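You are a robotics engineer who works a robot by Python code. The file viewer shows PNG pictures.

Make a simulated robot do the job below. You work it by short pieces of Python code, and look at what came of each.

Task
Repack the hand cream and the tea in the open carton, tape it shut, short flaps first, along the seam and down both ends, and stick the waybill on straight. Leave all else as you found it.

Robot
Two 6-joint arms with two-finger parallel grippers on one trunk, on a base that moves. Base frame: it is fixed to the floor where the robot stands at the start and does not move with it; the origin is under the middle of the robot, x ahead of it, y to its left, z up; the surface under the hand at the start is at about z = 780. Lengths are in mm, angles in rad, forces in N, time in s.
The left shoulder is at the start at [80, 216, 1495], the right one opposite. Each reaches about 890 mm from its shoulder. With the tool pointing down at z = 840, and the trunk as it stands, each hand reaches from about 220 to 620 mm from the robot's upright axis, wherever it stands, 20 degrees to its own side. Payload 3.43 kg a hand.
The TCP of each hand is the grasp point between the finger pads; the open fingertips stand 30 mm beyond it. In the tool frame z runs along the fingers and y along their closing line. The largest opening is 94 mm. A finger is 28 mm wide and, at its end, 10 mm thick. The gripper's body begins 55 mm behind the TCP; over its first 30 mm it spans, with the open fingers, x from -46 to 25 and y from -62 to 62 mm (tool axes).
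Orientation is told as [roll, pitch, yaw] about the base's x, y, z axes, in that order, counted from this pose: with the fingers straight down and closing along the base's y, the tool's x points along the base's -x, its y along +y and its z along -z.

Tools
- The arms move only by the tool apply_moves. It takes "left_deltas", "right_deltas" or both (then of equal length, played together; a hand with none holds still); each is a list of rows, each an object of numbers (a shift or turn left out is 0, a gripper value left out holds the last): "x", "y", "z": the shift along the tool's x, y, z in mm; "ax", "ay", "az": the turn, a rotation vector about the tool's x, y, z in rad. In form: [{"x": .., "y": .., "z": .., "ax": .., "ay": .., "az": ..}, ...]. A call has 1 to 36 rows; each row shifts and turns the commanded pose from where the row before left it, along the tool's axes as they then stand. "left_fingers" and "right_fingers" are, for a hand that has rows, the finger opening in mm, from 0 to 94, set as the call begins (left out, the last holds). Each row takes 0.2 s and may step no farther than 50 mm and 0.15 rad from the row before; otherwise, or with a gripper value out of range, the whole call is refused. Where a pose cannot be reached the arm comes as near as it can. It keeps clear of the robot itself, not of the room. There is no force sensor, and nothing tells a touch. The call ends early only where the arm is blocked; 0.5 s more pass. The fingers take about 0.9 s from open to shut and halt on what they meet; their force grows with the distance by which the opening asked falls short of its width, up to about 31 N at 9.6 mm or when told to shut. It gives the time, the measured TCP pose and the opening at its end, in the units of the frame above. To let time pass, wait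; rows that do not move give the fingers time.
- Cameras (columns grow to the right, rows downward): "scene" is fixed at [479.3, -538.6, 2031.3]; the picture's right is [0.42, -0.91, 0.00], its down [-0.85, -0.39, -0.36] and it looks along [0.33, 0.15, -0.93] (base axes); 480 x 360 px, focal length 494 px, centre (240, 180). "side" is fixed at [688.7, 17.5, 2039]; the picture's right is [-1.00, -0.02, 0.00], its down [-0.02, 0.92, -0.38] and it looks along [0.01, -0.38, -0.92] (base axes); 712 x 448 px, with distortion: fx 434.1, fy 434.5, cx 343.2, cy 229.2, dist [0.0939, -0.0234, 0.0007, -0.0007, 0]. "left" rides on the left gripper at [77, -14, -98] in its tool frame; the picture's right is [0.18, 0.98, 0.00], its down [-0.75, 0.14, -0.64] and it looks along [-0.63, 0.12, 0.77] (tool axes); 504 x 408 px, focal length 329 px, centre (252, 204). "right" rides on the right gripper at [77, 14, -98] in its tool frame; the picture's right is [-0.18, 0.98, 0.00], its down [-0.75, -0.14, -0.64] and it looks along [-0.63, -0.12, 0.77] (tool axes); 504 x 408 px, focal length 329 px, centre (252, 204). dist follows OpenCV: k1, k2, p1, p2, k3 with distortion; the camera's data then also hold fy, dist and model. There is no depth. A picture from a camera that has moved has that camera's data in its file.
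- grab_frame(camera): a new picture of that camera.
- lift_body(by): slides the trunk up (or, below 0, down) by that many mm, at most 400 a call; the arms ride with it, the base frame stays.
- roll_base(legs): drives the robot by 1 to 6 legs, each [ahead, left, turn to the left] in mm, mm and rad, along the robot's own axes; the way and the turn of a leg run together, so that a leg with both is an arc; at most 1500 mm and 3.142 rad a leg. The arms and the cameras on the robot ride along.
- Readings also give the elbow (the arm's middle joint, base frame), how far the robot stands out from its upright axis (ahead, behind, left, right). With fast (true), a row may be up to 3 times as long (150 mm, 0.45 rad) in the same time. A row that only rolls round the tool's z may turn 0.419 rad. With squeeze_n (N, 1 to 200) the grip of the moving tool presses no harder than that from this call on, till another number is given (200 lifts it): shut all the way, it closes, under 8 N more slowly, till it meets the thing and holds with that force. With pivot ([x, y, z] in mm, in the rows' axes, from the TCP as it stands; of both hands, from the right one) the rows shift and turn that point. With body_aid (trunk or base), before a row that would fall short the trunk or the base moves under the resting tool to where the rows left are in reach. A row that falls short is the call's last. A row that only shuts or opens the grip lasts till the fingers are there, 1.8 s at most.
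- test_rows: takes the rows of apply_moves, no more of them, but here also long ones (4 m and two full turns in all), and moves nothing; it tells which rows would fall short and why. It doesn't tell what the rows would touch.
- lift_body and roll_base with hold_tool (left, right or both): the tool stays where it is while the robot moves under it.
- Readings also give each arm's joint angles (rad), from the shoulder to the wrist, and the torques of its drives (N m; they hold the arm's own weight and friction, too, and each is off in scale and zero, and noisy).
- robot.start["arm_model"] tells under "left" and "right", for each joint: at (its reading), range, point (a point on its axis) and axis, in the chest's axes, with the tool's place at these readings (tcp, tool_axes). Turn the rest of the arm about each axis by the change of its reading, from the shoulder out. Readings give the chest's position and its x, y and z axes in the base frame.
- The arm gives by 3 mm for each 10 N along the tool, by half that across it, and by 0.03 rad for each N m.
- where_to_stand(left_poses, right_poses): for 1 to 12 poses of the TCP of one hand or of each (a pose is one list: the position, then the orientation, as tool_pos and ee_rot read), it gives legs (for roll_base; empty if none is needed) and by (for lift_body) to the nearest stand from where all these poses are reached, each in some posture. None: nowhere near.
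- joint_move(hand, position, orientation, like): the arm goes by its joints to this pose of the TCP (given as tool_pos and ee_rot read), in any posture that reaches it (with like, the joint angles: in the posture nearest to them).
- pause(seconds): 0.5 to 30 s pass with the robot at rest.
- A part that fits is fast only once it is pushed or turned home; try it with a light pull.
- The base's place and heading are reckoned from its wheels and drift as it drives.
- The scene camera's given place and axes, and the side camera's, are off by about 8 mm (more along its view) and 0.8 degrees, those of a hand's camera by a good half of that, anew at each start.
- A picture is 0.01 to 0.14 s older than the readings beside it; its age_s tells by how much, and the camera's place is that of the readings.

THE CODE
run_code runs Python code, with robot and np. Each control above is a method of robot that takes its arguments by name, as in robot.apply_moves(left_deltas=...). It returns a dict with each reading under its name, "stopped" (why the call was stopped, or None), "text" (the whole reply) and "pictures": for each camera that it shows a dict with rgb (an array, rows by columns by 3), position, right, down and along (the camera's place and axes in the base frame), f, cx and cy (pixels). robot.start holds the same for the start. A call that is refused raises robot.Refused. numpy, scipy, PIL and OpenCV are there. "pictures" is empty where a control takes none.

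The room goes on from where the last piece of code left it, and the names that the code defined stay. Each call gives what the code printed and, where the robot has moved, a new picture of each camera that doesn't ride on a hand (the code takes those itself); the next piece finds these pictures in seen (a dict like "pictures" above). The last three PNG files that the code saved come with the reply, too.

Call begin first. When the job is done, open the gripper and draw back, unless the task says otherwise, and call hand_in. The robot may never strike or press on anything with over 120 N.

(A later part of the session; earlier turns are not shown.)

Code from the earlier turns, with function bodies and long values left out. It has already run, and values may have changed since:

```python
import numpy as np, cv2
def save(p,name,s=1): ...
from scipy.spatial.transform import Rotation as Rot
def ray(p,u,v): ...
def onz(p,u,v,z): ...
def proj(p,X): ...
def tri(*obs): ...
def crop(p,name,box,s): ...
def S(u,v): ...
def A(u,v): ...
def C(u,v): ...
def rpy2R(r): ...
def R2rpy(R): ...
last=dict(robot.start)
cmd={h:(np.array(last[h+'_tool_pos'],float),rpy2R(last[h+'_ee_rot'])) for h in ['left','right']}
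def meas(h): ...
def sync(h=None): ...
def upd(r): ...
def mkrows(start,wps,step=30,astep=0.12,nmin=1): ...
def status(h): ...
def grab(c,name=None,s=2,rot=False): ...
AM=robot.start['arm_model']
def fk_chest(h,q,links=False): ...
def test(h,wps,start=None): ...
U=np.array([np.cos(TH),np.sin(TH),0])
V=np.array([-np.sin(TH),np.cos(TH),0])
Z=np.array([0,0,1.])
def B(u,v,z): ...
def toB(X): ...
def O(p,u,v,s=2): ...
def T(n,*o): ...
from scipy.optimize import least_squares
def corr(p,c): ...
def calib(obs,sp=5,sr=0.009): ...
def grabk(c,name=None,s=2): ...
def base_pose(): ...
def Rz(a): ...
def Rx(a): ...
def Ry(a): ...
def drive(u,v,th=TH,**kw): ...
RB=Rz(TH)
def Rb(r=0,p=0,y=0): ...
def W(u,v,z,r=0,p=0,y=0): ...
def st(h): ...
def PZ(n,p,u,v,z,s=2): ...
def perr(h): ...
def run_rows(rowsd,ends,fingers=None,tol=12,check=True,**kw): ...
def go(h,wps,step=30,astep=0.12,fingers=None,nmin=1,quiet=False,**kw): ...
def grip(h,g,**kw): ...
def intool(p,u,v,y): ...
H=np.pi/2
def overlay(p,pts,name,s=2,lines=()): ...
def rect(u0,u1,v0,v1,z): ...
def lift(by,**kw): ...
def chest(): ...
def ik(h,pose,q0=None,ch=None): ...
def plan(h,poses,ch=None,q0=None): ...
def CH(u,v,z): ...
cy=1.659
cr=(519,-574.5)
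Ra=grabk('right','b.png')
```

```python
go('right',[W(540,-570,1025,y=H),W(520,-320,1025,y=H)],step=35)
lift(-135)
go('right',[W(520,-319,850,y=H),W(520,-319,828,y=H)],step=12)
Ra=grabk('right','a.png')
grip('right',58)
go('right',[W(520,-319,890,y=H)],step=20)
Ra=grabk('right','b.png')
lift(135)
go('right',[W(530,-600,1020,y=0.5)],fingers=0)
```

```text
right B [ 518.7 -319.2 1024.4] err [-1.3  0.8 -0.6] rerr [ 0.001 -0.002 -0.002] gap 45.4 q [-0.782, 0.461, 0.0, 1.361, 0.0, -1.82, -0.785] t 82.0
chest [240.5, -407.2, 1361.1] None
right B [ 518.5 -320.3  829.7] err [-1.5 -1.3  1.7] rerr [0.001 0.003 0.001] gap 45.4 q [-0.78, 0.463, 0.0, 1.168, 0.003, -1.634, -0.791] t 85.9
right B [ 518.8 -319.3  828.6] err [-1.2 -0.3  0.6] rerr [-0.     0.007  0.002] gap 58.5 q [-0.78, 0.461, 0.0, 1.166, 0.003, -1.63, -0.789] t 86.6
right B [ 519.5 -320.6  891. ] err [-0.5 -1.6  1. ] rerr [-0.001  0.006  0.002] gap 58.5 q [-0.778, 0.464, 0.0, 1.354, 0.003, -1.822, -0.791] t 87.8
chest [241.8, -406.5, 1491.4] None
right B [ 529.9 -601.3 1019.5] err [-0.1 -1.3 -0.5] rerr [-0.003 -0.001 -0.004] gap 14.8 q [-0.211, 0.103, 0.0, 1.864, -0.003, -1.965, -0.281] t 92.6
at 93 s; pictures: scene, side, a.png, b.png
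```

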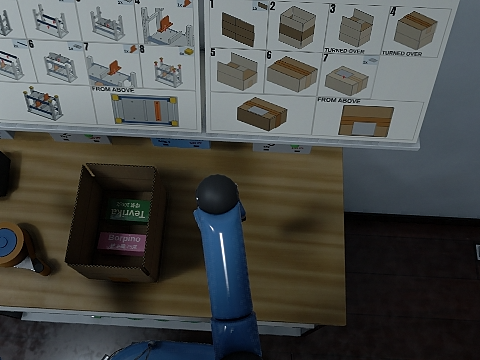

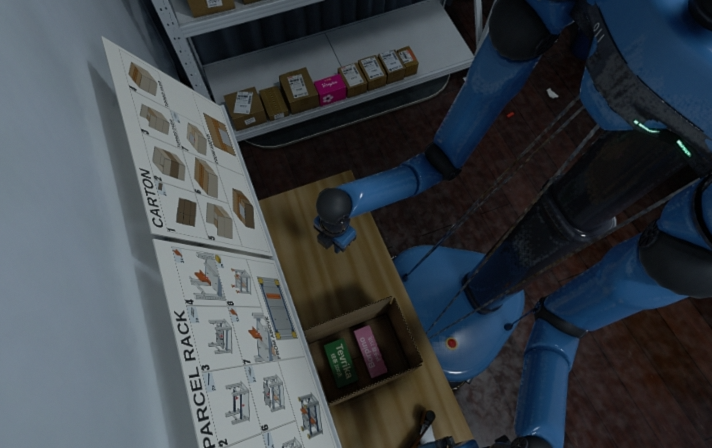

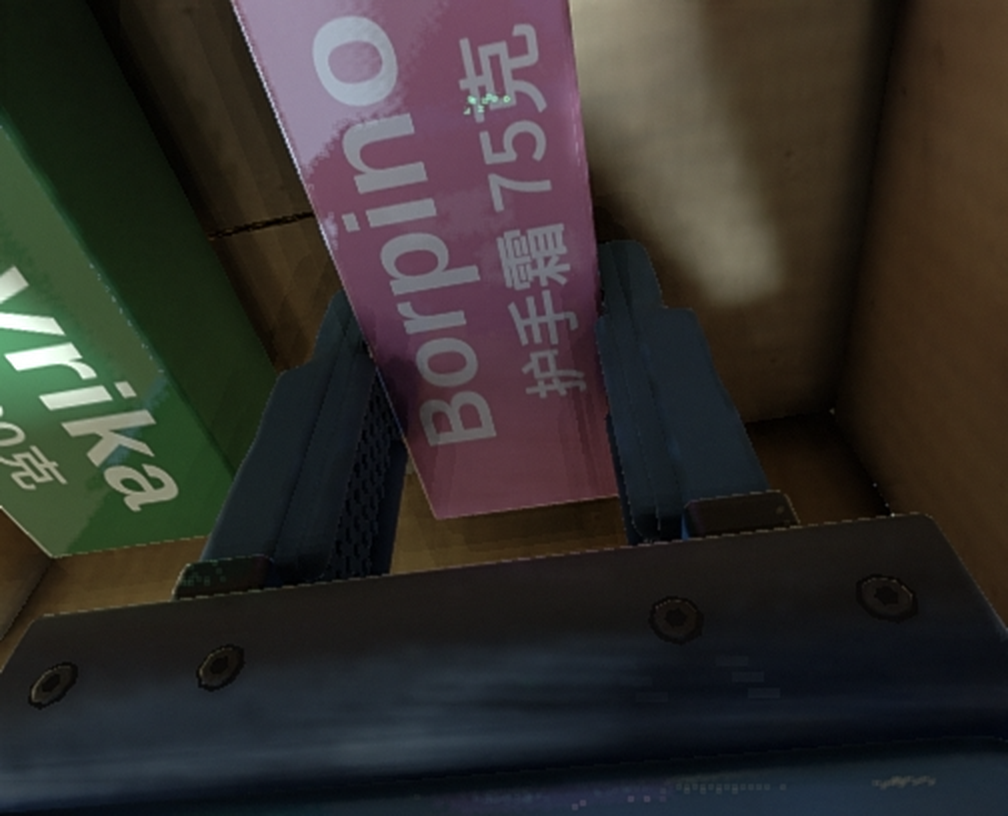

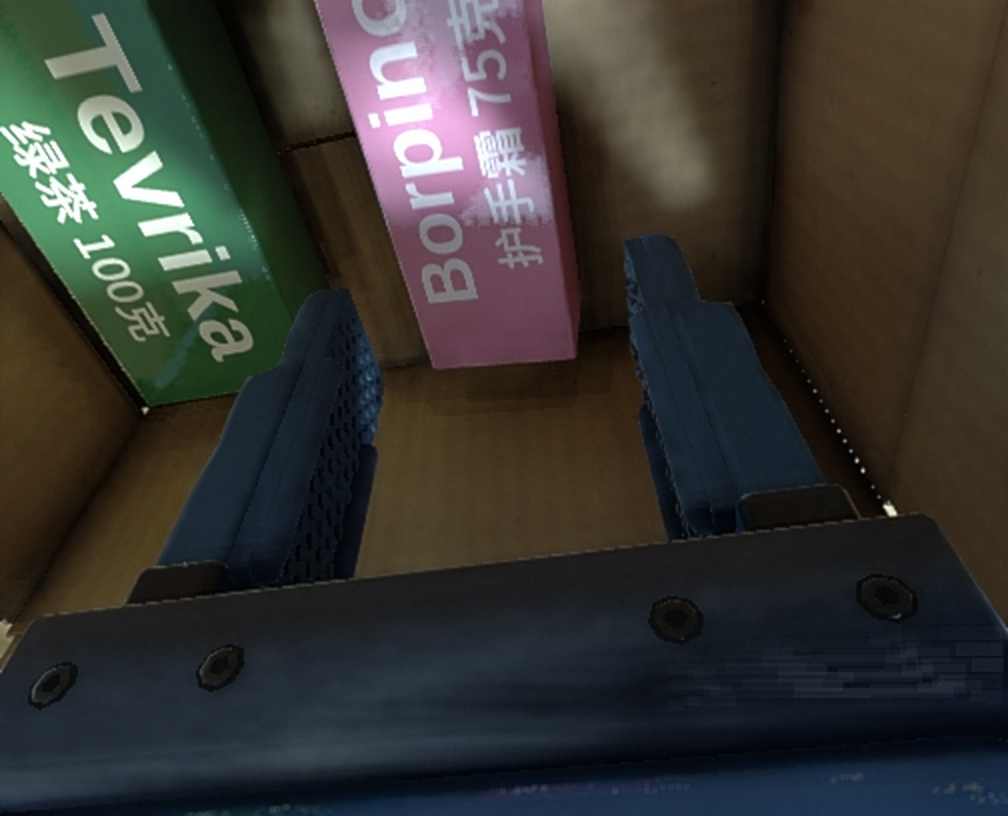

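```python
go('right',[W(554,-436,1020,y=0)],fingers=40)
Ra=grabk('right','a.png')
overlay(Ra,[],'a.png',lines=rect(435,673,-435,-261,962))
plan('right',[W(554,-436,947),W(430,-473,947,y=-1.05)])
```

```text
right B [ 551.9 -437.  1019.2] err [-2.1 -1.  -0.8] rerr [-0.002 -0.001 -0.003] gap 39.6 q [-0.553, 0.332, 0.0, 1.553, -0.005, -1.887, 0.559] t 94.7
[ 554. -436.  947.] q [-0.55  0.32  0.    1.35  0.   -1.67  0.55] err 0.0 marg 0.34 elb [ 282. -604. 1159.] wr [ 554. -436. 1152.]
[ 430. -473.  947.] q [-0.65 -0.03  0.    1.79  0.   -1.76  1.7 ] err 0.0 marg 0.25 elb [ 177. -667. 1128.] wr [ 430. -473. 1152.]
at 95 s; pictures: scene, side, a.png
```

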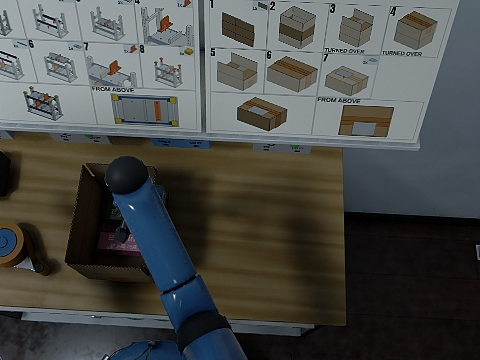

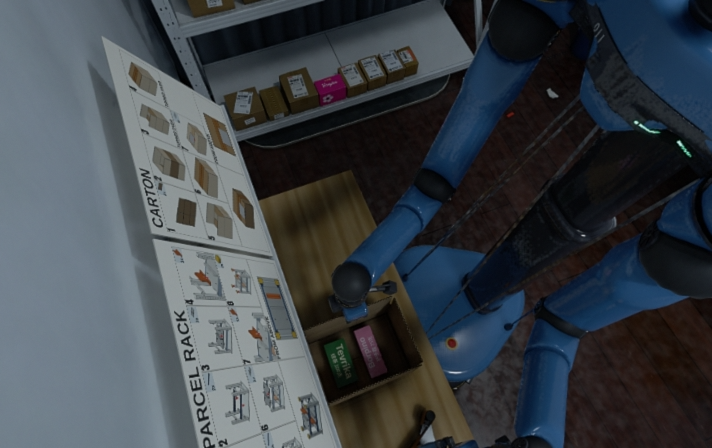

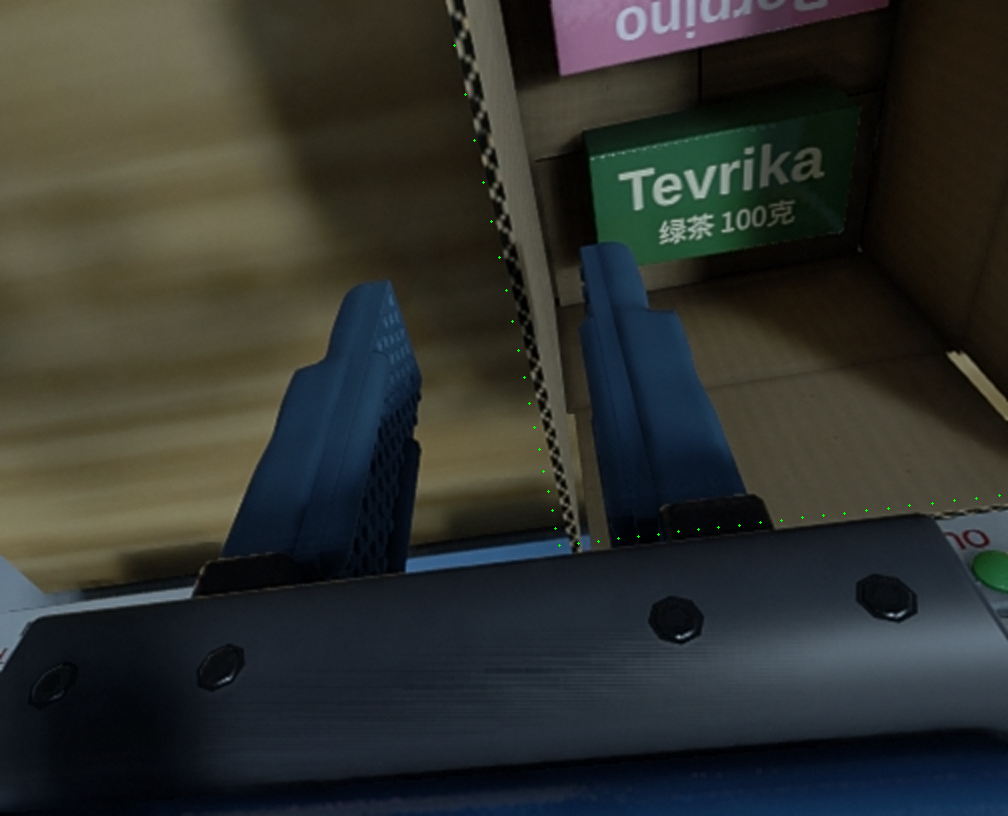

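```python
import time
def Rax(a,t):
    K=np.array([[0,-a[2],a[1]],[a[2],0,-a[0]],[-a[1],a[0],0]]);return np.eye(3)+np.sin(t)*K+(1-np.cos(t))*K@K
AX={h:[np.array(a)/max(np.linalg.norm(a),1e-9) for a in AM[h]['axis']] for h in AM}
def fkj(h,q):
    m=AM[h];R=np.eye(3);t=np.zeros(3);pts=[];axs=[]
    for i in range(7):
        pt=np.array(m['point'][i]);pts.append(R@pt+t);axs.append(R@AX[h][i])
        if i==2: continue
        Ri=Rax(AX[h][i],q[i]-m['at'][i]);t=t+R@(pt-Ri@pt);R=R@Ri
    return R@np.array(m['tcp'])+t,R@np.array(m['tool_axes']).T,pts,axs
IDX=[0,1,3,4,5,6]
def ik(h,pose,q0=None,ch=None):
    cp,cR_=ch or chest();P=cR_.T@(pose[0]-cp);Q=cR_.T@pose[1]
    q=np.array(q0 if q0 is not None else last[h+'_joint angles'],float)
    for it in range(60):
        p,R,pts,axs=fkj(h,q)
        e=np.r_[P-p,300*cv2.Rodrigues(Q@R.T)[0].ravel()]
        if np.linalg.norm(e)<0.3: break
        A_=np.array(axs)[IDX];J=np.r_[np.cross(A_,p-np.array(pts)[IDX]).T,300*A_.T]
        dq=np.linalg.solve(J.T@J+25*np.eye(6),J.T@e);dq*=min(1,0.4/np.abs(dq).max());q[IDX]+=dq
    rg=np.array(AM[h]['range']);marg=np.minimum(q-rg[:,0],rg[:,1]-q)[IDX].min()
    return dict(q=q,err=np.linalg.norm(e),marg=marg,elbow=cp+cR_@pts[3],wrist=cp+cR_@pts[5])
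def CH(u,v,z,hd=0): return B(u,v,z),RB@Rz(hd)
def gunpose(C,psi,s,z,lam,beta,ga=185,gb=35):
    sv=np.cos(psi)*U+np.sin(psi)*V
    a=np.cos(lam)*Z+np.sin(lam)*sv;b=-np.cos(lam)*sv+np.sin(lam)*Z;c=-np.cross(a,b)
    tz=-c*np.cos(beta)-a*np.sin(beta);tx=a*np.cos(beta)-c*np.sin(beta)
    return B(C[0],C[1],z)+s*sv+ga*a+gb*b,np.array([tx,np.cross(tz,tx),tz]).T
d=np.radians
path=[(-133,822,-40),(-133,877,-30),(-121,889,-10),(0,889,15),(121,889,45),(133,877,50),(133,815,50),(133,815,15),(133,815,-5)]
for beta in (0,25):
  for (psi,bu,dv,hd,zc) in [(120,30,330,-30,1330),(120,30,250,-20,1330),(110,50,200,-15,1330)]:
    print('beta',beta,psi,bu,dv,hd,zc)
    for q0 in ([0,0.5,0,1.3,-1.5,-1.2,-1.5],[0,0.5,0,1.3,1.5,-1.2,1.5]):
        C_=(505,-430);ps=[gunpose(C_,d(psi),s,z,d(l),d(beta)) for s,z,l in path]
        s=ik('right',ps[0],q0,CH(bu,-430+dv,zc,d(hd)))
        if s['marg']>0: plan('right',ps,CH(bu,-430+dv,zc,d(hd)),q0);print()
```

```text
beta 0 120 30 330 -30 1330
[ 644.4 -671.4  941.2] q [ 0.23  0.8   0.    0.5   1.67 -1.24  1.98] err 71.1 marg 0.47 elb [ 226. -548. 1161.] wr [ 418. -728.  980.]
[ 632.9 -651.5 1019.7] q [ 0.22  0.88  0.    0.5   1.63 -1.26  1.89] err 18.8 marg 0.47 elb [ 238. -554. 1188.] wr [ 442. -742. 1029.]
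[ 598.8 -592.5 1065.1] q [ 0.18  0.64  0.    1.06  1.53 -1.23  1.88] err 0.0 marg 0.77 elb [ 178. -487. 1062.] wr [ 421. -695. 1065.]
[ 498.  -417.8 1076.8] q [ 0.01  0.12  0.    1.9   1.33 -1.11  1.81] err 0.0 marg 0.67 elb [  59. -367.  975.] wr [ 320. -520. 1077.]
[ 391.5 -233.4 1044.6] q [-0.48 -0.35  0.    2.25  1.1  -0.64  1.35] err 0.0 marg 0.32 elb [ -98. -323.  977.] wr [ 214. -336. 1044.]
[ 378.9 -211.6 1022.7] q [-0.58 -0.4   0.    2.21  1.12 -0.52  1.21] err 0.0 marg 0.35 elb [-115. -333.  982.] wr [ 201. -314. 1023.]
[ 378.9 -211.6  960.7] q [-0.58 -0.4   0.    2.02  1.47 -0.47  0.81] err 0.0 marg 0.54 elb [-117. -333.  982.] wr [ 201. -314.  961.]
[ 431.5 -302.6 1002.8] q [-0.23 -0.22  0.    2.02  1.36 -0.84  1.61] err 0.2 marg 0.55 elb [ -51. -314.  969.] wr [ 254. -405. 1003.]
[ 464.  -359.   996.2] q [-0.1  -0.09  0.    1.87  1.42 -0.97  1.92] err 0.2 marg 0.70 elb [  -3. -329.  966.] wr [ 286. -461.  996.]

beta 0 120 30 250 -20 1330
[ 644.4 -671.4  941.2] q [ 0.35  0.89  0.    0.17  1.75 -1.26  1.73] err 5.9 marg 0.13 elb [ 249. -592. 1102.] wr [ 463. -770.  945.]
[ 632.9 -651.5 1019.7] q [ 0.33  1.33  0.   -0.6   1.85 -1.33  1.22] err 0.2 marg -0.63 elb [ 311. -637. 1280.] wr [ 455. -754. 1020.]
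[ 598.8 -592.5 1065.1] q [ 0.28  1.55  0.   -1.05  1.94 -1.38  0.64] err 0.0 marg -1.09 elb [ 324. -624. 1361.] wr [ 421. -695. 1065.]
[ 498.  -417.8 1076.8] q [ 0.02  1.64  0.   -1.68  2.25 -1.59 -0.29] err 0.0 marg -1.71 elb [ 366. -538. 1393.] wr [ 320. -520. 1077.]
[ 391.5 -233.4 1044.6] q [-0.73  1.43  0.   -1.87  2.99 -2.   -0.85] err 0.1 marg -1.90 elb [ 369. -273. 1317.] wr [ 214. -336. 1044.]
[ 378.9 -211.6 1022.7] q [-0.86  1.37  0.   -1.81  3.13 -2.01 -0.88] err 0.0 marg -1.84 elb [ 347. -232. 1295.] wr [ 201. -314. 1023.]
[ 378.9 -211.6  960.7] q [-0.86  1.22  0.   -1.61  3.13 -1.97 -0.88] err 0.0 marg -1.65 elb [ 338. -237. 1239.] wr [ 201. -314.  961.]
[ 431.5 -302.6 1002.8] q [-0.37  1.36  0.   -1.69  2.61 -1.86 -0.43] err 0.1 marg -1.73 elb [ 393. -402. 1290.] wr [ 254. -405. 1003.]
[ 464.  -359.   996.2] q [-0.15  1.38  0.   -1.59  2.41 -1.73 -0.05] err 0.0 marg -1.63 elb [ 387. -482. 1299.] wr [ 286. -462.  996.]

beta 0 110 50 200 -15 1330
[ 600.3 -691.9  941.2] q [ 0.47  0.28  0.    1.24  1.6  -1.08  2.22] err 0.0 marg 0.78 elb [ 173. -551.  993.] wr [ 408. -762.  941.]
[ 592.5 -670.4 1019.7] q [ 0.45  0.22  0.    1.58  1.44 -1.07  2.35] err 0.0 marg 0.65 elb [ 159. -534.  985.] wr [ 400. -740. 1020.]
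[ 569.2 -606.3 1065.1] q [ 0.36  0.09  0.    1.89  1.3  -1.02  2.23] err 0.2 marg 0.67 elb [ 127. -499.  972.] wr [ 376. -676. 1065.]
[ 500.2 -416.8 1076.8] q [-0.14 -0.28  0.    2.3   0.86 -0.64  2.13] err 0.0 marg 0.27 elb [   8. -451.  972.] wr [ 308. -487. 1077.]
[ 427.3 -216.6 1044.6] q [-1.07 -0.31  0.    2.22 -0.98 -0.57  3.26] err 0.0 marg -0.26 elb [  20. -513.  974.] wr [ 235. -287. 1044.]
[ 418.7 -193.  1022.7] q [-1.16 -0.28  0.    2.13 -1.16 -0.61  3.35] err 0.1 marg -0.34 elb [  30. -511.  972.] wr [ 226. -263. 1023.]
[ 418.7 -193.   960.7] q [-1.16 -0.29  0.    1.94 -1.45 -0.56  3.69] err 0.3 marg -0.69 elb [  28. -514.  973.] wr [ 226. -263.  961.]
[ 454.7 -291.8 1002.8] q [-0.73 -0.39  0.    2.15 -0.59 -0.22  3.46] err 0.0 marg -0.46 elb [ -22. -506.  981.] wr [ 262. -362. 1003.]
[ 477.  -352.9  996.2] q [-0.43 -0.39  0.    2.12  0.85 -0.24  2.4 ] err 0.3 marg 0.44 elb [ -31. -476.  981.] wr [ 284. -423.  996.]

beta 25 120 30 330 -30 1330
[ 644.4 -671.4  941.2] q [ 0.23  0.91  0.    0.5   1.19 -1.49  2.18] err 93.6 marg 0.47 elb [ 239. -558. 1198.] wr [ 445. -751. 1048.]
[ 632.9 -651.5 1019.7] q [ 0.21  1.    0.    0.5   1.18 -1.46  2.11] err 33.0 marg 0.47 elb [ 251. -562. 1230.] wr [ 469. -760. 1106.]
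[ 598.8 -592.5 1065.1] q [ 0.16  0.75  0.    1.13  1.07 -1.46  2.16] err 0.2 marg 0.55 elb [ 202. -500. 1089.] wr [ 445. -698. 1150.]
[ 498.  -417.8 1076.8] q [-0.07  0.2   0.    2.08  0.78 -1.38  2.23] err 0.1 marg 0.48 elb [  88. -374.  982.] wr [ 326. -491. 1160.]
[ 391.5 -233.4 1044.6] q [-0.77 -0.31  0.    2.42 -0.06 -0.85  2.36] err 0.1 marg 0.14 elb [ -82. -345.  974.] wr [ 200. -273. 1106.]
[ 378.9 -211.6 1022.7] q [-0.91 -0.36  0.    2.37 -0.3  -0.74  2.51] err 0.3 marg 0.20 elb [ -96. -363.  978.] wr [ 185. -247. 1078.]
[ 378.9 -211.6  960.7] q [-0.91 -0.4   0.    2.2  -0.4  -0.54  2.63] err 0.2 marg 0.37 elb [-109. -368.  982.] wr [ 185. -247. 1016.]
[ 431.5 -302.6 1002.8] q [-0.34 -0.17  0.    2.24  0.61 -1.08  2.27] err 0.0 marg 0.33 elb [ -32. -322.  967.] wr [ 259. -376. 1086.]
[ 464.  -359.   996.2] q [-0.13  0.02  0.    2.03  0.88 -1.3   2.38] err 0.0 marg 0.53 elb [  31. -343.  968.] wr [ 307. -458. 1082.]

beta 25 120 30 250 -20 1330
beta 25 110 50 200 -15 1330
[ 600.3 -691.9  941.2] q [ 0.49  0.45  0.    1.2   1.22 -1.43  2.45] err 0.2 marg 0.55 elb [ 211. -590. 1020.] wr [ 445. -808. 1008.]
[ 592.5 -670.4 1019.7] q [ 0.46  0.39  0.    1.57  1.12 -1.48  2.6 ] err 0.2 marg 0.40 elb [ 201. -572. 1009.] wr [ 433. -774. 1095.]
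[ 569.2 -606.3 1065.1] q [ 0.34  0.24  0.    1.98  0.9  -1.45  2.58] err 0.0 marg 0.43 elb [ 173. -528.  987.] wr [ 400. -684. 1150.]
[ 500.2 -416.8 1076.8] q [-0.26 -0.12  0.    2.46  0.22 -1.21  2.68] err 0.0 marg 0.10 elb [  64. -459.  966.] wr [ 318. -459. 1160.]
[ 427.3 -216.6 1044.6] q [-1.24 -0.11  0.    2.25 -0.95 -1.25  3.11] err 0.0 marg -0.11 elb [  70. -460.  966.] wr [ 232. -223. 1106.]
[ 418.7 -193.  1022.7] q [-1.32 -0.09  0.    2.13 -1.07 -1.26  3.16] err 0.0 marg -0.16 elb [  74. -454.  966.] wr [ 221. -194. 1078.]
[ 418.7 -193.   960.7] q [-1.32 -0.13  0.    1.98 -1.13 -1.17  3.35] err 0.1 marg -0.35 elb [  66. -469.  966.] wr [ 221. -194. 1016.]
[ 454.7 -291.8 1002.8] q [-0.82 -0.27  0.    2.33 -0.37 -0.96  3.21] err 0.0 marg -0.21 elb [  19. -491.  971.] wr [ 272. -334. 1086.]
[ 477.  -352.9  996.2] q [-0.41 -0.28  0.    2.32  0.27 -0.93  2.97] err 0.1 marg 0.03 elb [   8. -468.  972.] wr [ 305. -424. 1083.]
at 95 s; pictures: none, as the robot has not moved
```

```python
go('right',[W(554,-431,945,y=0)],step=20)
grip('right',0,squeeze_n=20)
wps=[]
for t in np.linspace(0,1,7)[1:]:
    a=-d(60)*t;c=np.array([554,-347.5])*(1-t)+np.array([505,-430])*t
    wps.append(W(c[0]+83.5*np.sin(a),c[1]-83.5*np.cos(a),945,y=a))
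go('right',wps,step=8,astep=0.05)
Ra=grabk('right','a.png')
```

```text
right B [ 554.  -432.   944.7] err [ 0.  -1.  -0.3] rerr [-0.002 -0.001 -0.001] gap 39.6 q [-0.559, 0.323, 0.0, 1.332, -0.003, -1.656, 0.564] t 95.9
right B [ 553.8 -431.6  945.1] err [-0.2 -0.6  0.1] rerr [-0.003 -0.003  0.004] gap 7.5 q [-0.56, 0.325, 0.0, 1.332, -0.003, -1.656, 0.56] t 97.9
right B [ 432.8 -470.6  945.3] err [0.2 1.2 0.3] rerr [ 0.004 -0.005  0.004] gap 7.4 q [-0.648, -0.028, 0.0, 1.782, -0.002, -1.747, 1.695] t 103.2
at 103 s; pictures: scene, side, a.png
```

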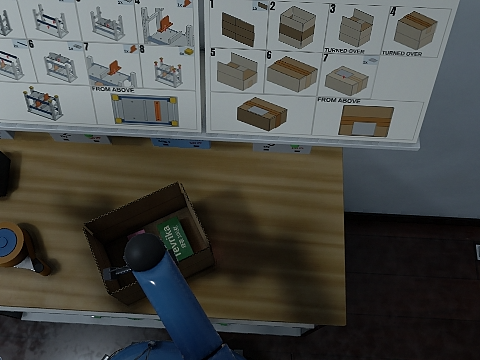

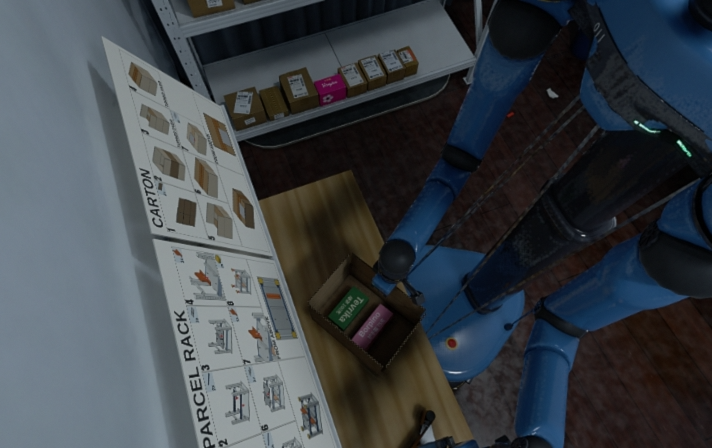

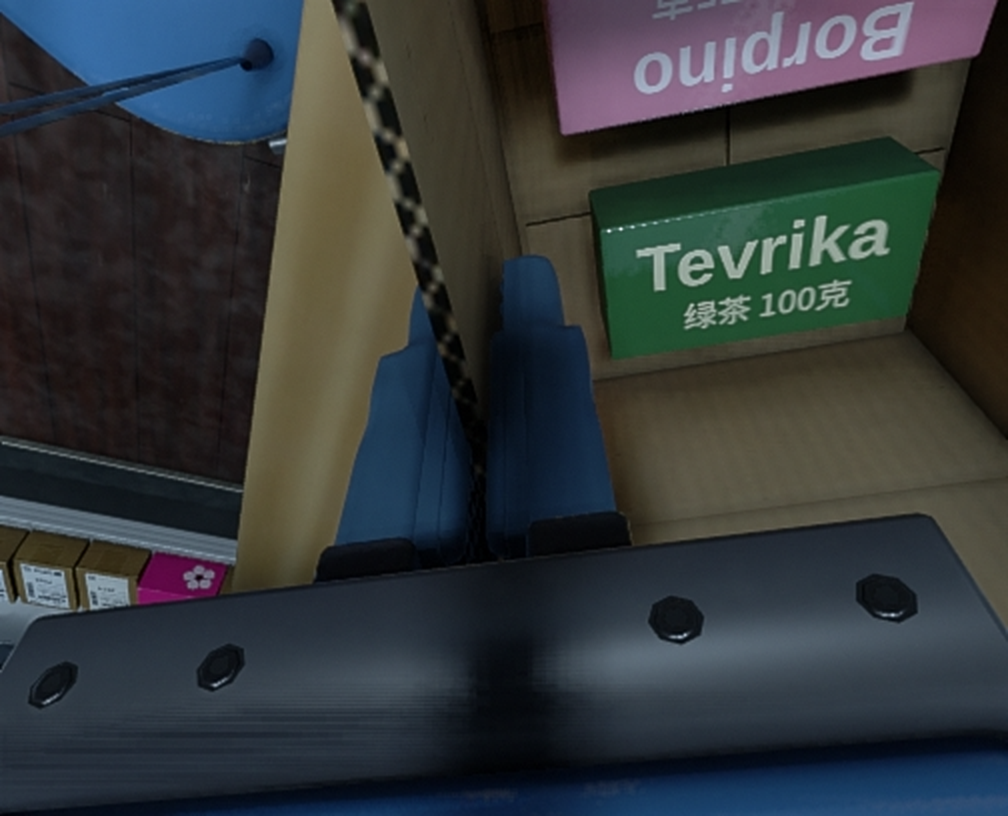

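```python
KC=np.array([505.,-430.]);KA=d(30)
def Kp(X,Y,z): return B(KC[0],KC[1],z)+RB@Rz(KA)@np.array([X,Y,0.])
def toK(P): return (Rz(-KA)@RB.T@(np.array(P)-B(KC[0],KC[1],0))).round(1)
def K(X,Y,z,r=0,p=0,y=0): return (Kp(X,Y,z),RB@Rz(KA)@rpy2R([r,p,y]))
def krect(x,y,z):
    c=[Kp(-x,-y,z),Kp(x,-y,z),Kp(x,y,z),Kp(-x,y,z)];return [(c[i],c[(i+1)%4]) for i in range(4)]
def kbox(top=True): return krect(87,121,782)+krect(87,121,877)+(krect(87,121,962) if top else [])
grip('right',40)
go('right',[K(-83.5,0,1015,y=-H)],step=25)
go('right',[K(0,-200,1015,0,-0.35,0),K(0,-185,1010,0,-0.35,H)],fingers=0,astep=0.14)
go('left',[K(0,190,1020,0,-0.35,-H)],fingers=0)
Ra=grabk('right');La=grabk('left')
overlay(Ra,[],'a.png',lines=kbox());overlay(La,[],'b.png',lines=kbox())
```

```text
right B [ 433.1 -470.6  945. ] err [0.4 1.2 0. ] rerr [ 0.001 -0.003 -0.007] gap 40.1 q [-0.648, -0.028, 0.0, 1.78, -0.002, -1.747, 1.703] t 103.9
right B [ 432.8 -471.8 1014.6] err [ 0.1 -0.  -0.4] rerr [ 0.003 -0.007 -0.005] gap 40.1 q [-0.646, 0.007, 0.0, 1.965, -0.002, -1.965, 1.702] t 105.0
right B [ 598.1 -589.  1010.8] err [0.6 1.2 0.8] rerr [ 0.004 -0.004  0.001] gap 0.0 q [-0.059, 0.349, 0.0, 1.461, 0.339, -1.944, -1.93] t 110.1
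left B [ 410.7 -266.  1021.5] err [ 0.7 -0.6  1.5] rerr [ 0.    -0.004  0.003] gap 0.0 q [0.195, -0.342, 0.0, 2.267, 0.34, -1.792, -1.147] t 112.5
at 112 s; pictures: scene, side, a.png, b.png
```

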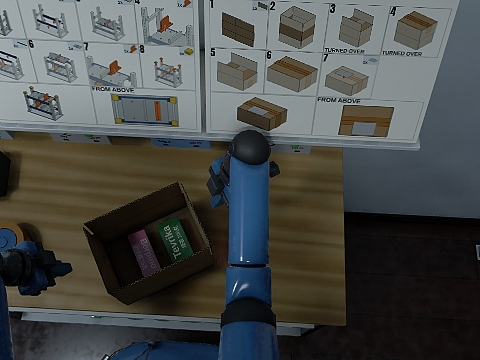

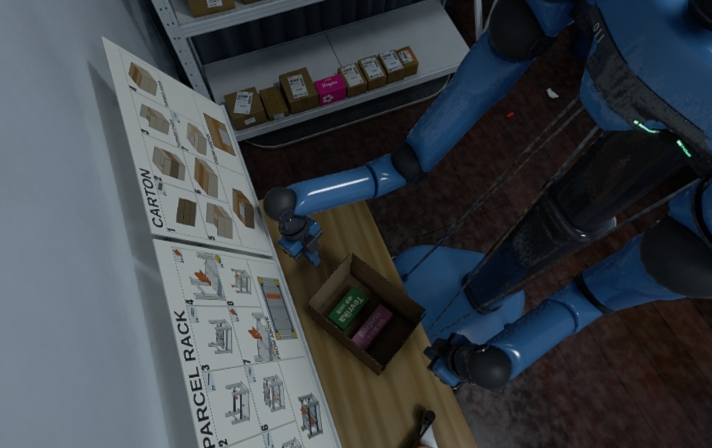

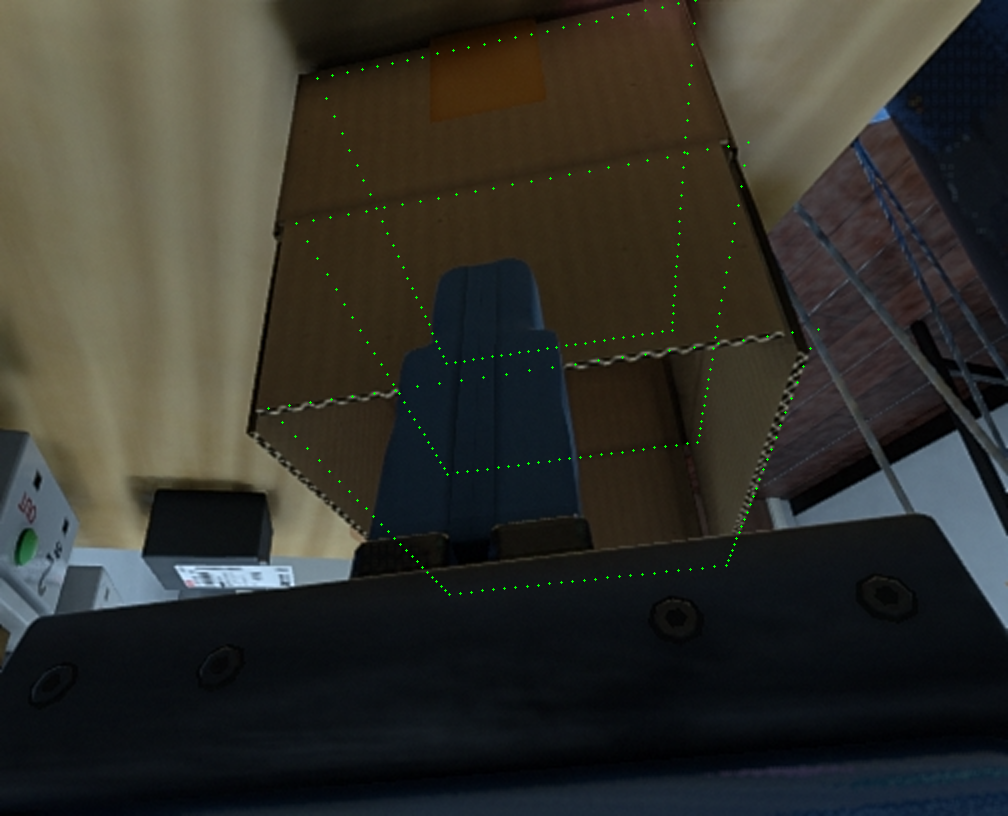

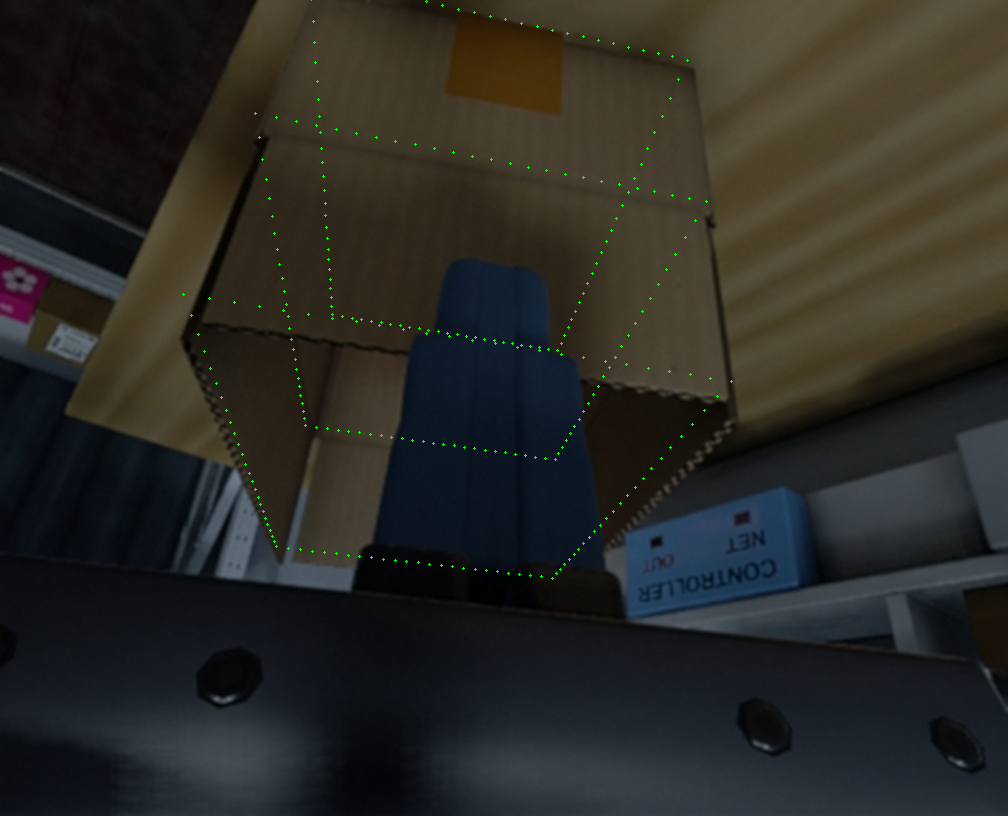

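```python
DIM=dict(w=87.,l=121.,z0=782.,z1=877.)
def fitK(obs,free=()):
    # obs: (pic,u,v,sx,sy,top)
    global KC,KA
    def f(x):
        D=dict(DIM);D.update(zip(free,x[3:]));res=[]
        for p,u,v,sx,sy,top in obs:
            X=B(x[0],x[1],D['z1'] if top else D['z0'])+RB@Rz(x[2])@np.array([sx*D['w'],sy*D['l'],0]);res+=list(proj(p,X)-O(p,u,v)[1:])
        return res
    s=least_squares(f,[*KC,KA]+[DIM[k] for k in free],x_scale=[1,1,.01]+[1]*len(free))
    KC=s.x[:2];KA=s.x[2];DIM.update(zip(free,s.x[3:]));print('K',KC.round(1),np.degrees(KA).round(2),{k:round(v,1) for k,v in DIM.items()},'res',s.fun.round(1))
def kbox(top=False): return krect(DIM['w'],DIM['l'],DIM['z0'])+krect(DIM['w'],DIM['l'],DIM['z1'])
fitK([(Ra,299,75,1,-1,0),(Ra,276,228,1,-1,1),(Ra,733,143,-1,-1,1),(La,694,70,1,1,0),(La,714,217,1,1,1),(La,260,136,-1,1,1)],('w','l','z1'))
HP=[(0,0,-205,45),(85,0,-112,35),(0,0,-140,42),(0,60,-85,32),(0,-40,-70,28),(-30,0,-80,25),(0,0,0,32)]
def envcheck(h,rows):
    p,R=cmd[h];worst=1e9
    for r in rows:
        p=p+R@np.array([r.get(k,0) for k in 'xyz']);R=R@Rot.from_rotvec([r.get(k,0) for k in ('ax','ay','az')]).as_matrix()
        for x,y,z,rad in HP:
            u,v,zz=toB(p+R@np.array([x,y,z]))
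            c=min(np.hypot(max(LEDGE-u,0),max(1135-zz,0)),LEDGE+85-u)-rad
            worst=min(worst,c)
    return worst
LEDGE=680
_rr=run_rows
def run_rows(rowsd,ends,fingers=None,**kw):
    for h in rowsd:
        c=envcheck(h,rowsd[h])
        if c<min(8,envcheck(h,[{}])-1): raise RuntimeError(f'ledge/shelf clearance {h} {c:.0f}')
    return _rr(rowsd,ends,fingers,**kw)
def go2(L,R,step=20,astep=0.1,fl=None,fr=None,quiet=False,**kw):
    rl=[];rr=[];sl=cmd['left'];sr=cmd['right']
    for a,b in zip(L,R):
        n=max(len(mkrows(sl,[a],step,astep)[0]),len(mkrows(sr,[b],step,astep)[0]))
        x,sl=mkrows(sl,[(a[0],a[1],n)]);rl+=x
        x,sr=mkrows(sr,[(b[0],b[1],n)]);rr+=x
    r=run_rows({'left':rl,'right':rr},{'left':sl,'right':sr},{'left':fl,'right':fr},**kw)
    if not quiet: st('left');st('right')
    return r
def flap_pose(side,th,r,tilt,gap=0,X=0):
    # side -1: short flap at Y=-l (right hand), +1: left hand
    R=K(0,0,0,0,-tilt,-side*H)[1];Yk=Kp(0,1,0)-Kp(0,0,0);dr=-side*Yk
    e=np.sin(th)*dr+np.cos(th)*Z;n=-np.cos(th)*dr+np.sin(th)*Z
    tip=Kp(X,side*(DIM['l']-2),DIM['z1'])+r*e+(2+gap+12*abs(R[:,0]@n))*n
    return tip-30*R[:,2],R
ths=[0,15,30,45,60,75,90,105,115]
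plan('right',[flap_pose(-1,d(t),62,.35) for t in ths]);plan('left',[flap_pose(1,d(t),62,.35) for t in ths])
```

```text
K [ 511.6 -431. ] 30.73 {'w': np.float64(87.7), 'l': np.float64(120.4), 'z0': 782.0, 'z1': np.float64(881.0)} res [ 0.5  0.8 -1.1  0.7  1.2 -0.7 -0.8 -0.6 -0.2  0.1  1.4 -0.2]
[ 584.1 -553.   971.2] q [-0.14  0.32  0.    1.38  0.33 -1.82 -1.9 ] err 0.0 marg 0.18 elb [ 304. -660. 1159.] wr [ 620. -613. 1164.]
[ 574.9 -537.6  972.2] q [-0.18  0.3   0.    1.41  0.34 -1.82 -1.86] err 0.0 marg 0.18 elb [ 297. -656. 1156.] wr [ 611. -598. 1165.]
[ 565.8 -522.2  967.8] q [-0.22  0.28  0.    1.42  0.34 -1.81 -1.82] err 0.0 marg 0.20 elb [ 290. -652. 1154.] wr [ 602. -582. 1160.]
[ 557.5 -508.2  958. ] q [-0.25  0.27  0.    1.41  0.34 -1.77 -1.8 ] err 0.0 marg 0.24 elb [ 284. -649. 1152.] wr [ 593. -569. 1151.]
[ 550.9 -497.2  943.7] q [-0.28  0.26  0.    1.38  0.34 -1.72 -1.79] err 0.0 marg 0.28 elb [ 280. -646. 1151.] wr [ 587. -558. 1136.]
[ 547.1 -490.8  928.2] q [-0.29  0.26  0.    1.34  0.34 -1.67 -1.79] err 0.0 marg 0.33 elb [ 279. -645. 1151.] wr [ 583. -551. 1121.]
[ 545.6 -488.3  915.3] q [-0.3   0.26  0.    1.29  0.34 -1.63 -1.8 ] err 0.0 marg 0.38 elb [ 279. -644. 1151.] wr [ 582. -549. 1108.]
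[ 545.5 -488.1  901.8] q [-0.3   0.27  0.    1.24  0.34 -1.59 -1.81] err 0.0 marg 0.42 elb [ 281. -643. 1152.] wr [ 582. -548. 1094.]
[ 546.3 -489.5  892.5] q [-0.3   0.27  0.    1.2   0.34 -1.56 -1.82] err 0.2 marg 0.45 elb [ 284. -643. 1153.] wr [ 582. -550. 1085.]
[ 439.  -308.9  971.2] q [ 0.01 -0.3   0.    2.08  0.3  -1.6  -1.01] err 0.2 marg 0.41 elb [  85. -252. 1134.] wr [ 403. -248. 1164.]
[ 448.2 -324.3  972.2] q [-0.05 -0.27  0.    2.06  0.29 -1.59 -0.95] err 0.0 marg 0.42 elb [  95. -248. 1132.] wr [ 412. -264. 1165.]
[ 457.3 -339.7  967.8] q [-0.11 -0.24  0.    2.02  0.28 -1.56 -0.9 ] err 0.0 marg 0.44 elb [ 105. -246. 1131.] wr [ 422. -279. 1160.]
[ 465.6 -353.7  958. ] q [-0.16 -0.21  0.    1.97  0.27 -1.53 -0.86] err 0.0 marg 0.48 elb [ 114. -245. 1130.] wr [ 430. -293. 1151.]
[ 472.2 -364.7  943.7] q [-0.19 -0.19  0.    1.9   0.26 -1.48 -0.84] err 0.0 marg 0.53 elb [ 122. -245. 1129.] wr [ 436. -304. 1136.]
[ 476.  -371.1  928.2] q [-0.21 -0.18  0.    1.84  0.26 -1.43 -0.84] err 0.0 marg 0.58 elb [ 127. -245. 1128.] wr [ 440. -311. 1121.]
[ 477.5 -373.6  915.3] q [-0.22 -0.17  0.    1.8   0.26 -1.39 -0.84] err 0.3 marg 0.62 elb [ 130. -246. 1128.] wr [ 441. -313. 1108.]
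[ 477.6 -373.8  901.8] q [-0.22 -0.17  0.    1.75  0.26 -1.34 -0.85] err 0.3 marg 0.66 elb [ 131. -246. 1128.] wr [ 441. -313. 1094.]
[ 476.8 -372.4  892.5] q [-0.21 -0.17  0.    1.72  0.26 -1.32 -0.86] err 0.1 marg 0.69 elb [ 131. -246. 1128.] wr [ 441. -312. 1085.]
at 112 s; pictures: none, as the robot has not moved
```

```python
go2([flap_pose(1,0,62,.35,14)],[flap_pose(-1,0,62,.35,14)])
ths=[0,15,30,45]
go2([flap_pose(1,d(t),62,.35) for t in ths],[flap_pose(-1,d(t),62,.35) for t in ths],step=9)
Ra=grabk('right','a.png');La=grabk('left','b.png')
```

```text
left B [ 432.4 -296.6  972.8] err [0.5 0.3 1.6] rerr [ 0.001 -0.    -0.   ] gap 0.0 q [0.058, -0.314, 0.0, 2.093, 0.309, -1.611, -1.058] t 113.8
right B [ 591.9 -566.6  971.5] err [ 0.7 -1.5  0.3] rerr [ 0.002 -0.003  0.004] gap 0.0 q [-0.115, 0.335, 0.0, 1.36, 0.33, -1.826, -1.929] t 113.8
left B [ 468.1 -354.6  961.6] err [ 2.5 -0.9  3.6] rerr [ 0.003  0.002 -0.002] gap 0.0 q [-0.159, -0.208, 0.0, 1.969, 0.265, -1.536, -0.86] t 116.2
right B [ 558.4 -507.8  960.4] err [0.9 0.4 2.4] rerr [-0.001 -0.007  0.002] gap 0.0 q [-0.251, 0.267, 0.0, 1.426, 0.339, -1.775, -1.799] t 116.2
at 116 s; pictures: scene, side, a.png, b.png
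```

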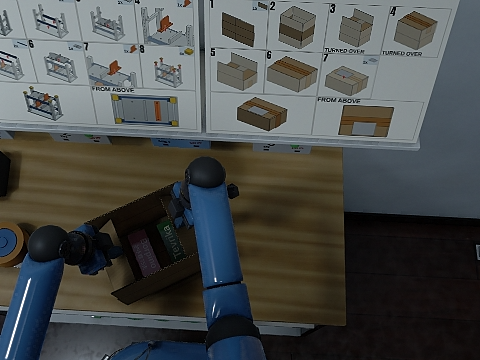

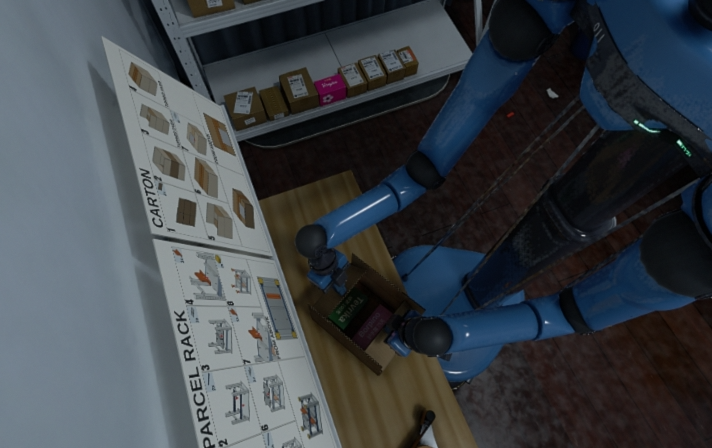

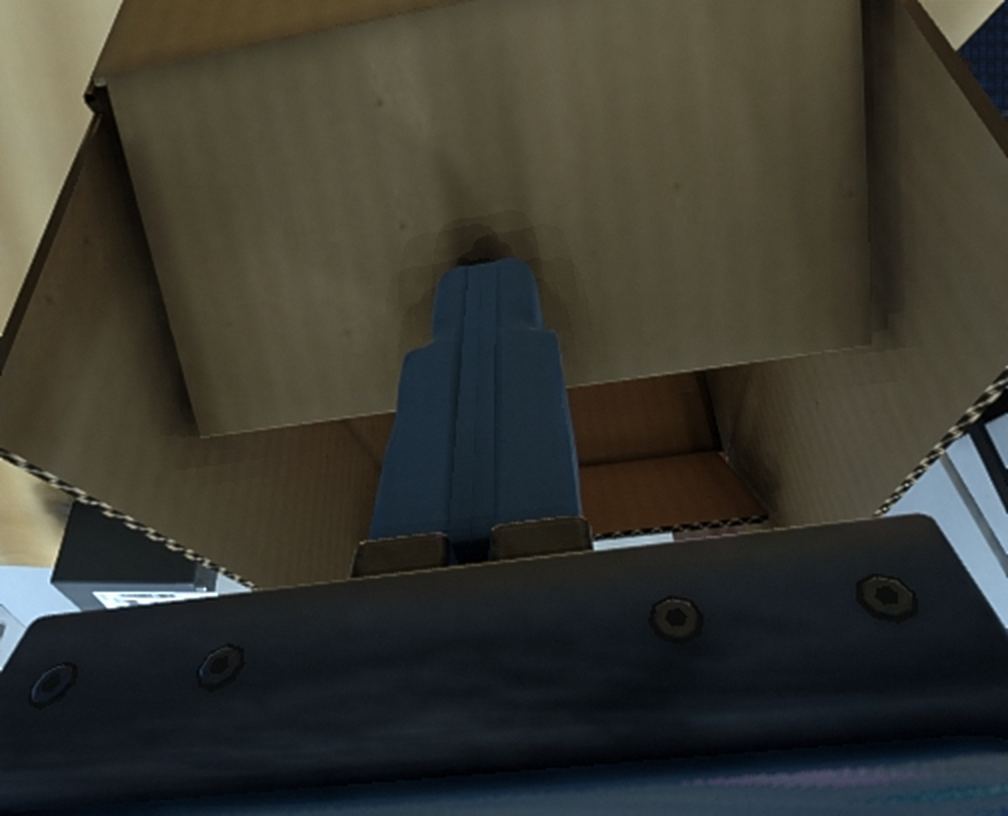

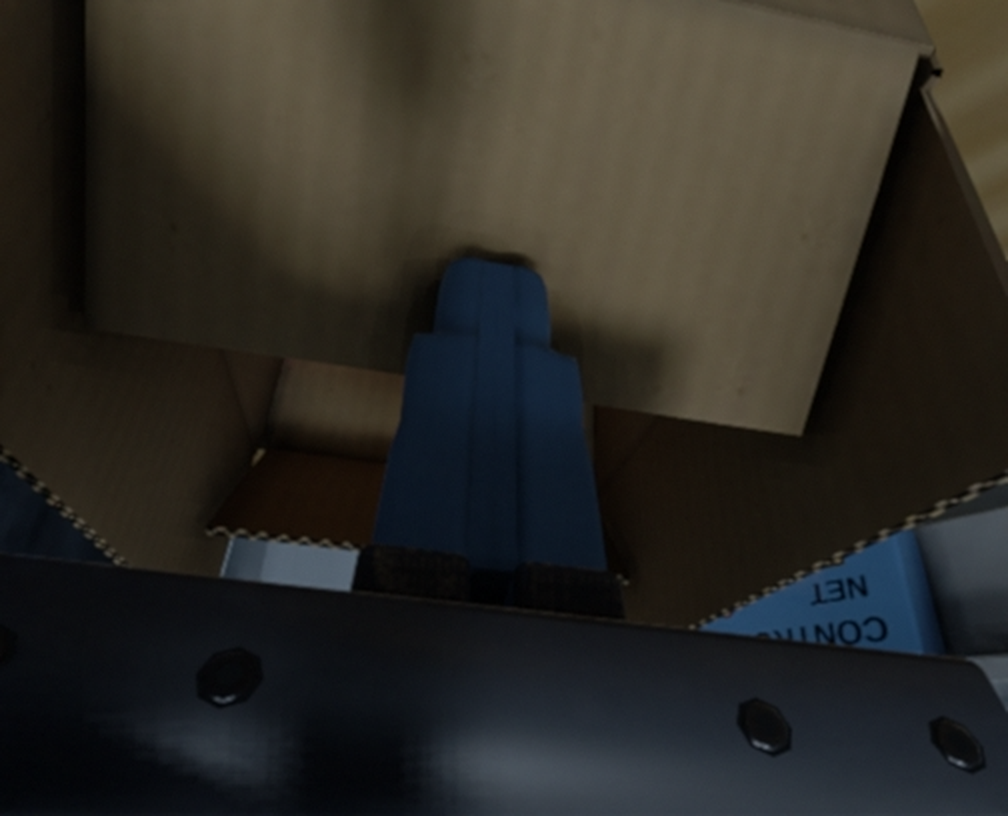

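```python
def wait(s): upd(robot.pause(seconds=s))
ths=[60,75,90,105]
go2([flap_pose(1,d(t),62,.35) for t in ths],[flap_pose(-1,d(t),62,.35) for t in ths],step=9)
wait(1.5)
Ra=grabk('right','a.png')
ths=[90,70,50,30]
go2([flap_pose(1,d(t),62,.35) for t in ths],[flap_pose(-1,d(t),62,.35) for t in ths],step=12)
go2([K(0,170,1000,0,-.35,-H)],[K(0,-150,1000,0,-.35,H)])
wait(1)
Ra=grabk('right','b.png');La=grabk('left','c.png')
```

```text
left B [ 480.8 -372.9  905.3] err [3.2 0.9 3.5] rerr [ 0.     0.001 -0.003] gap 0.0 q [-0.215, -0.164, 0.0, 1.754, 0.26, -1.354, -0.85] t 118.2
right B [ 545.6 -487.6  904.9] err [0.  0.6 3.1] rerr [ 0.002 -0.009  0.003] gap 0.0 q [-0.302, 0.262, 0.0, 1.257, 0.34, -1.592, -1.812] t 118.2
left B [ 460.1 -338.5  967.8] err [2.7 1.3 0. ] rerr [ 0.     0.001 -0.003] gap 0.0 q [-0.106, -0.236, 0.0, 2.016, 0.279, -1.567, -0.902] t 122.2
right B [ 564.4 -522.6  968.7] err [-1.3 -0.5  0.9] rerr [ 0.002 -0.005  0.004] gap 0.0 q [-0.215, 0.276, 0.0, 1.438, 0.342, -1.808, -1.827] t 122.2
left B [ 429.1 -285.  1001.2] err [ 4.4 -0.2  1.2] rerr [ 0.001 -0.002 -0.   ] gap 0.0 q [0.105, -0.311, 0.0, 2.18, 0.321, -1.71, -1.073] t 123.4
right B [ 587.1 -562.6 1001. ] err [-1.  -2.7  1. ] rerr [ 0.002 -0.005  0.002] gap 0.0 q [-0.124, 0.328, 0.0, 1.461, 0.342, -1.911, -1.888] t 123.4
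at 124 s; pictures: scene, side, a.png, b.png, c.png
```

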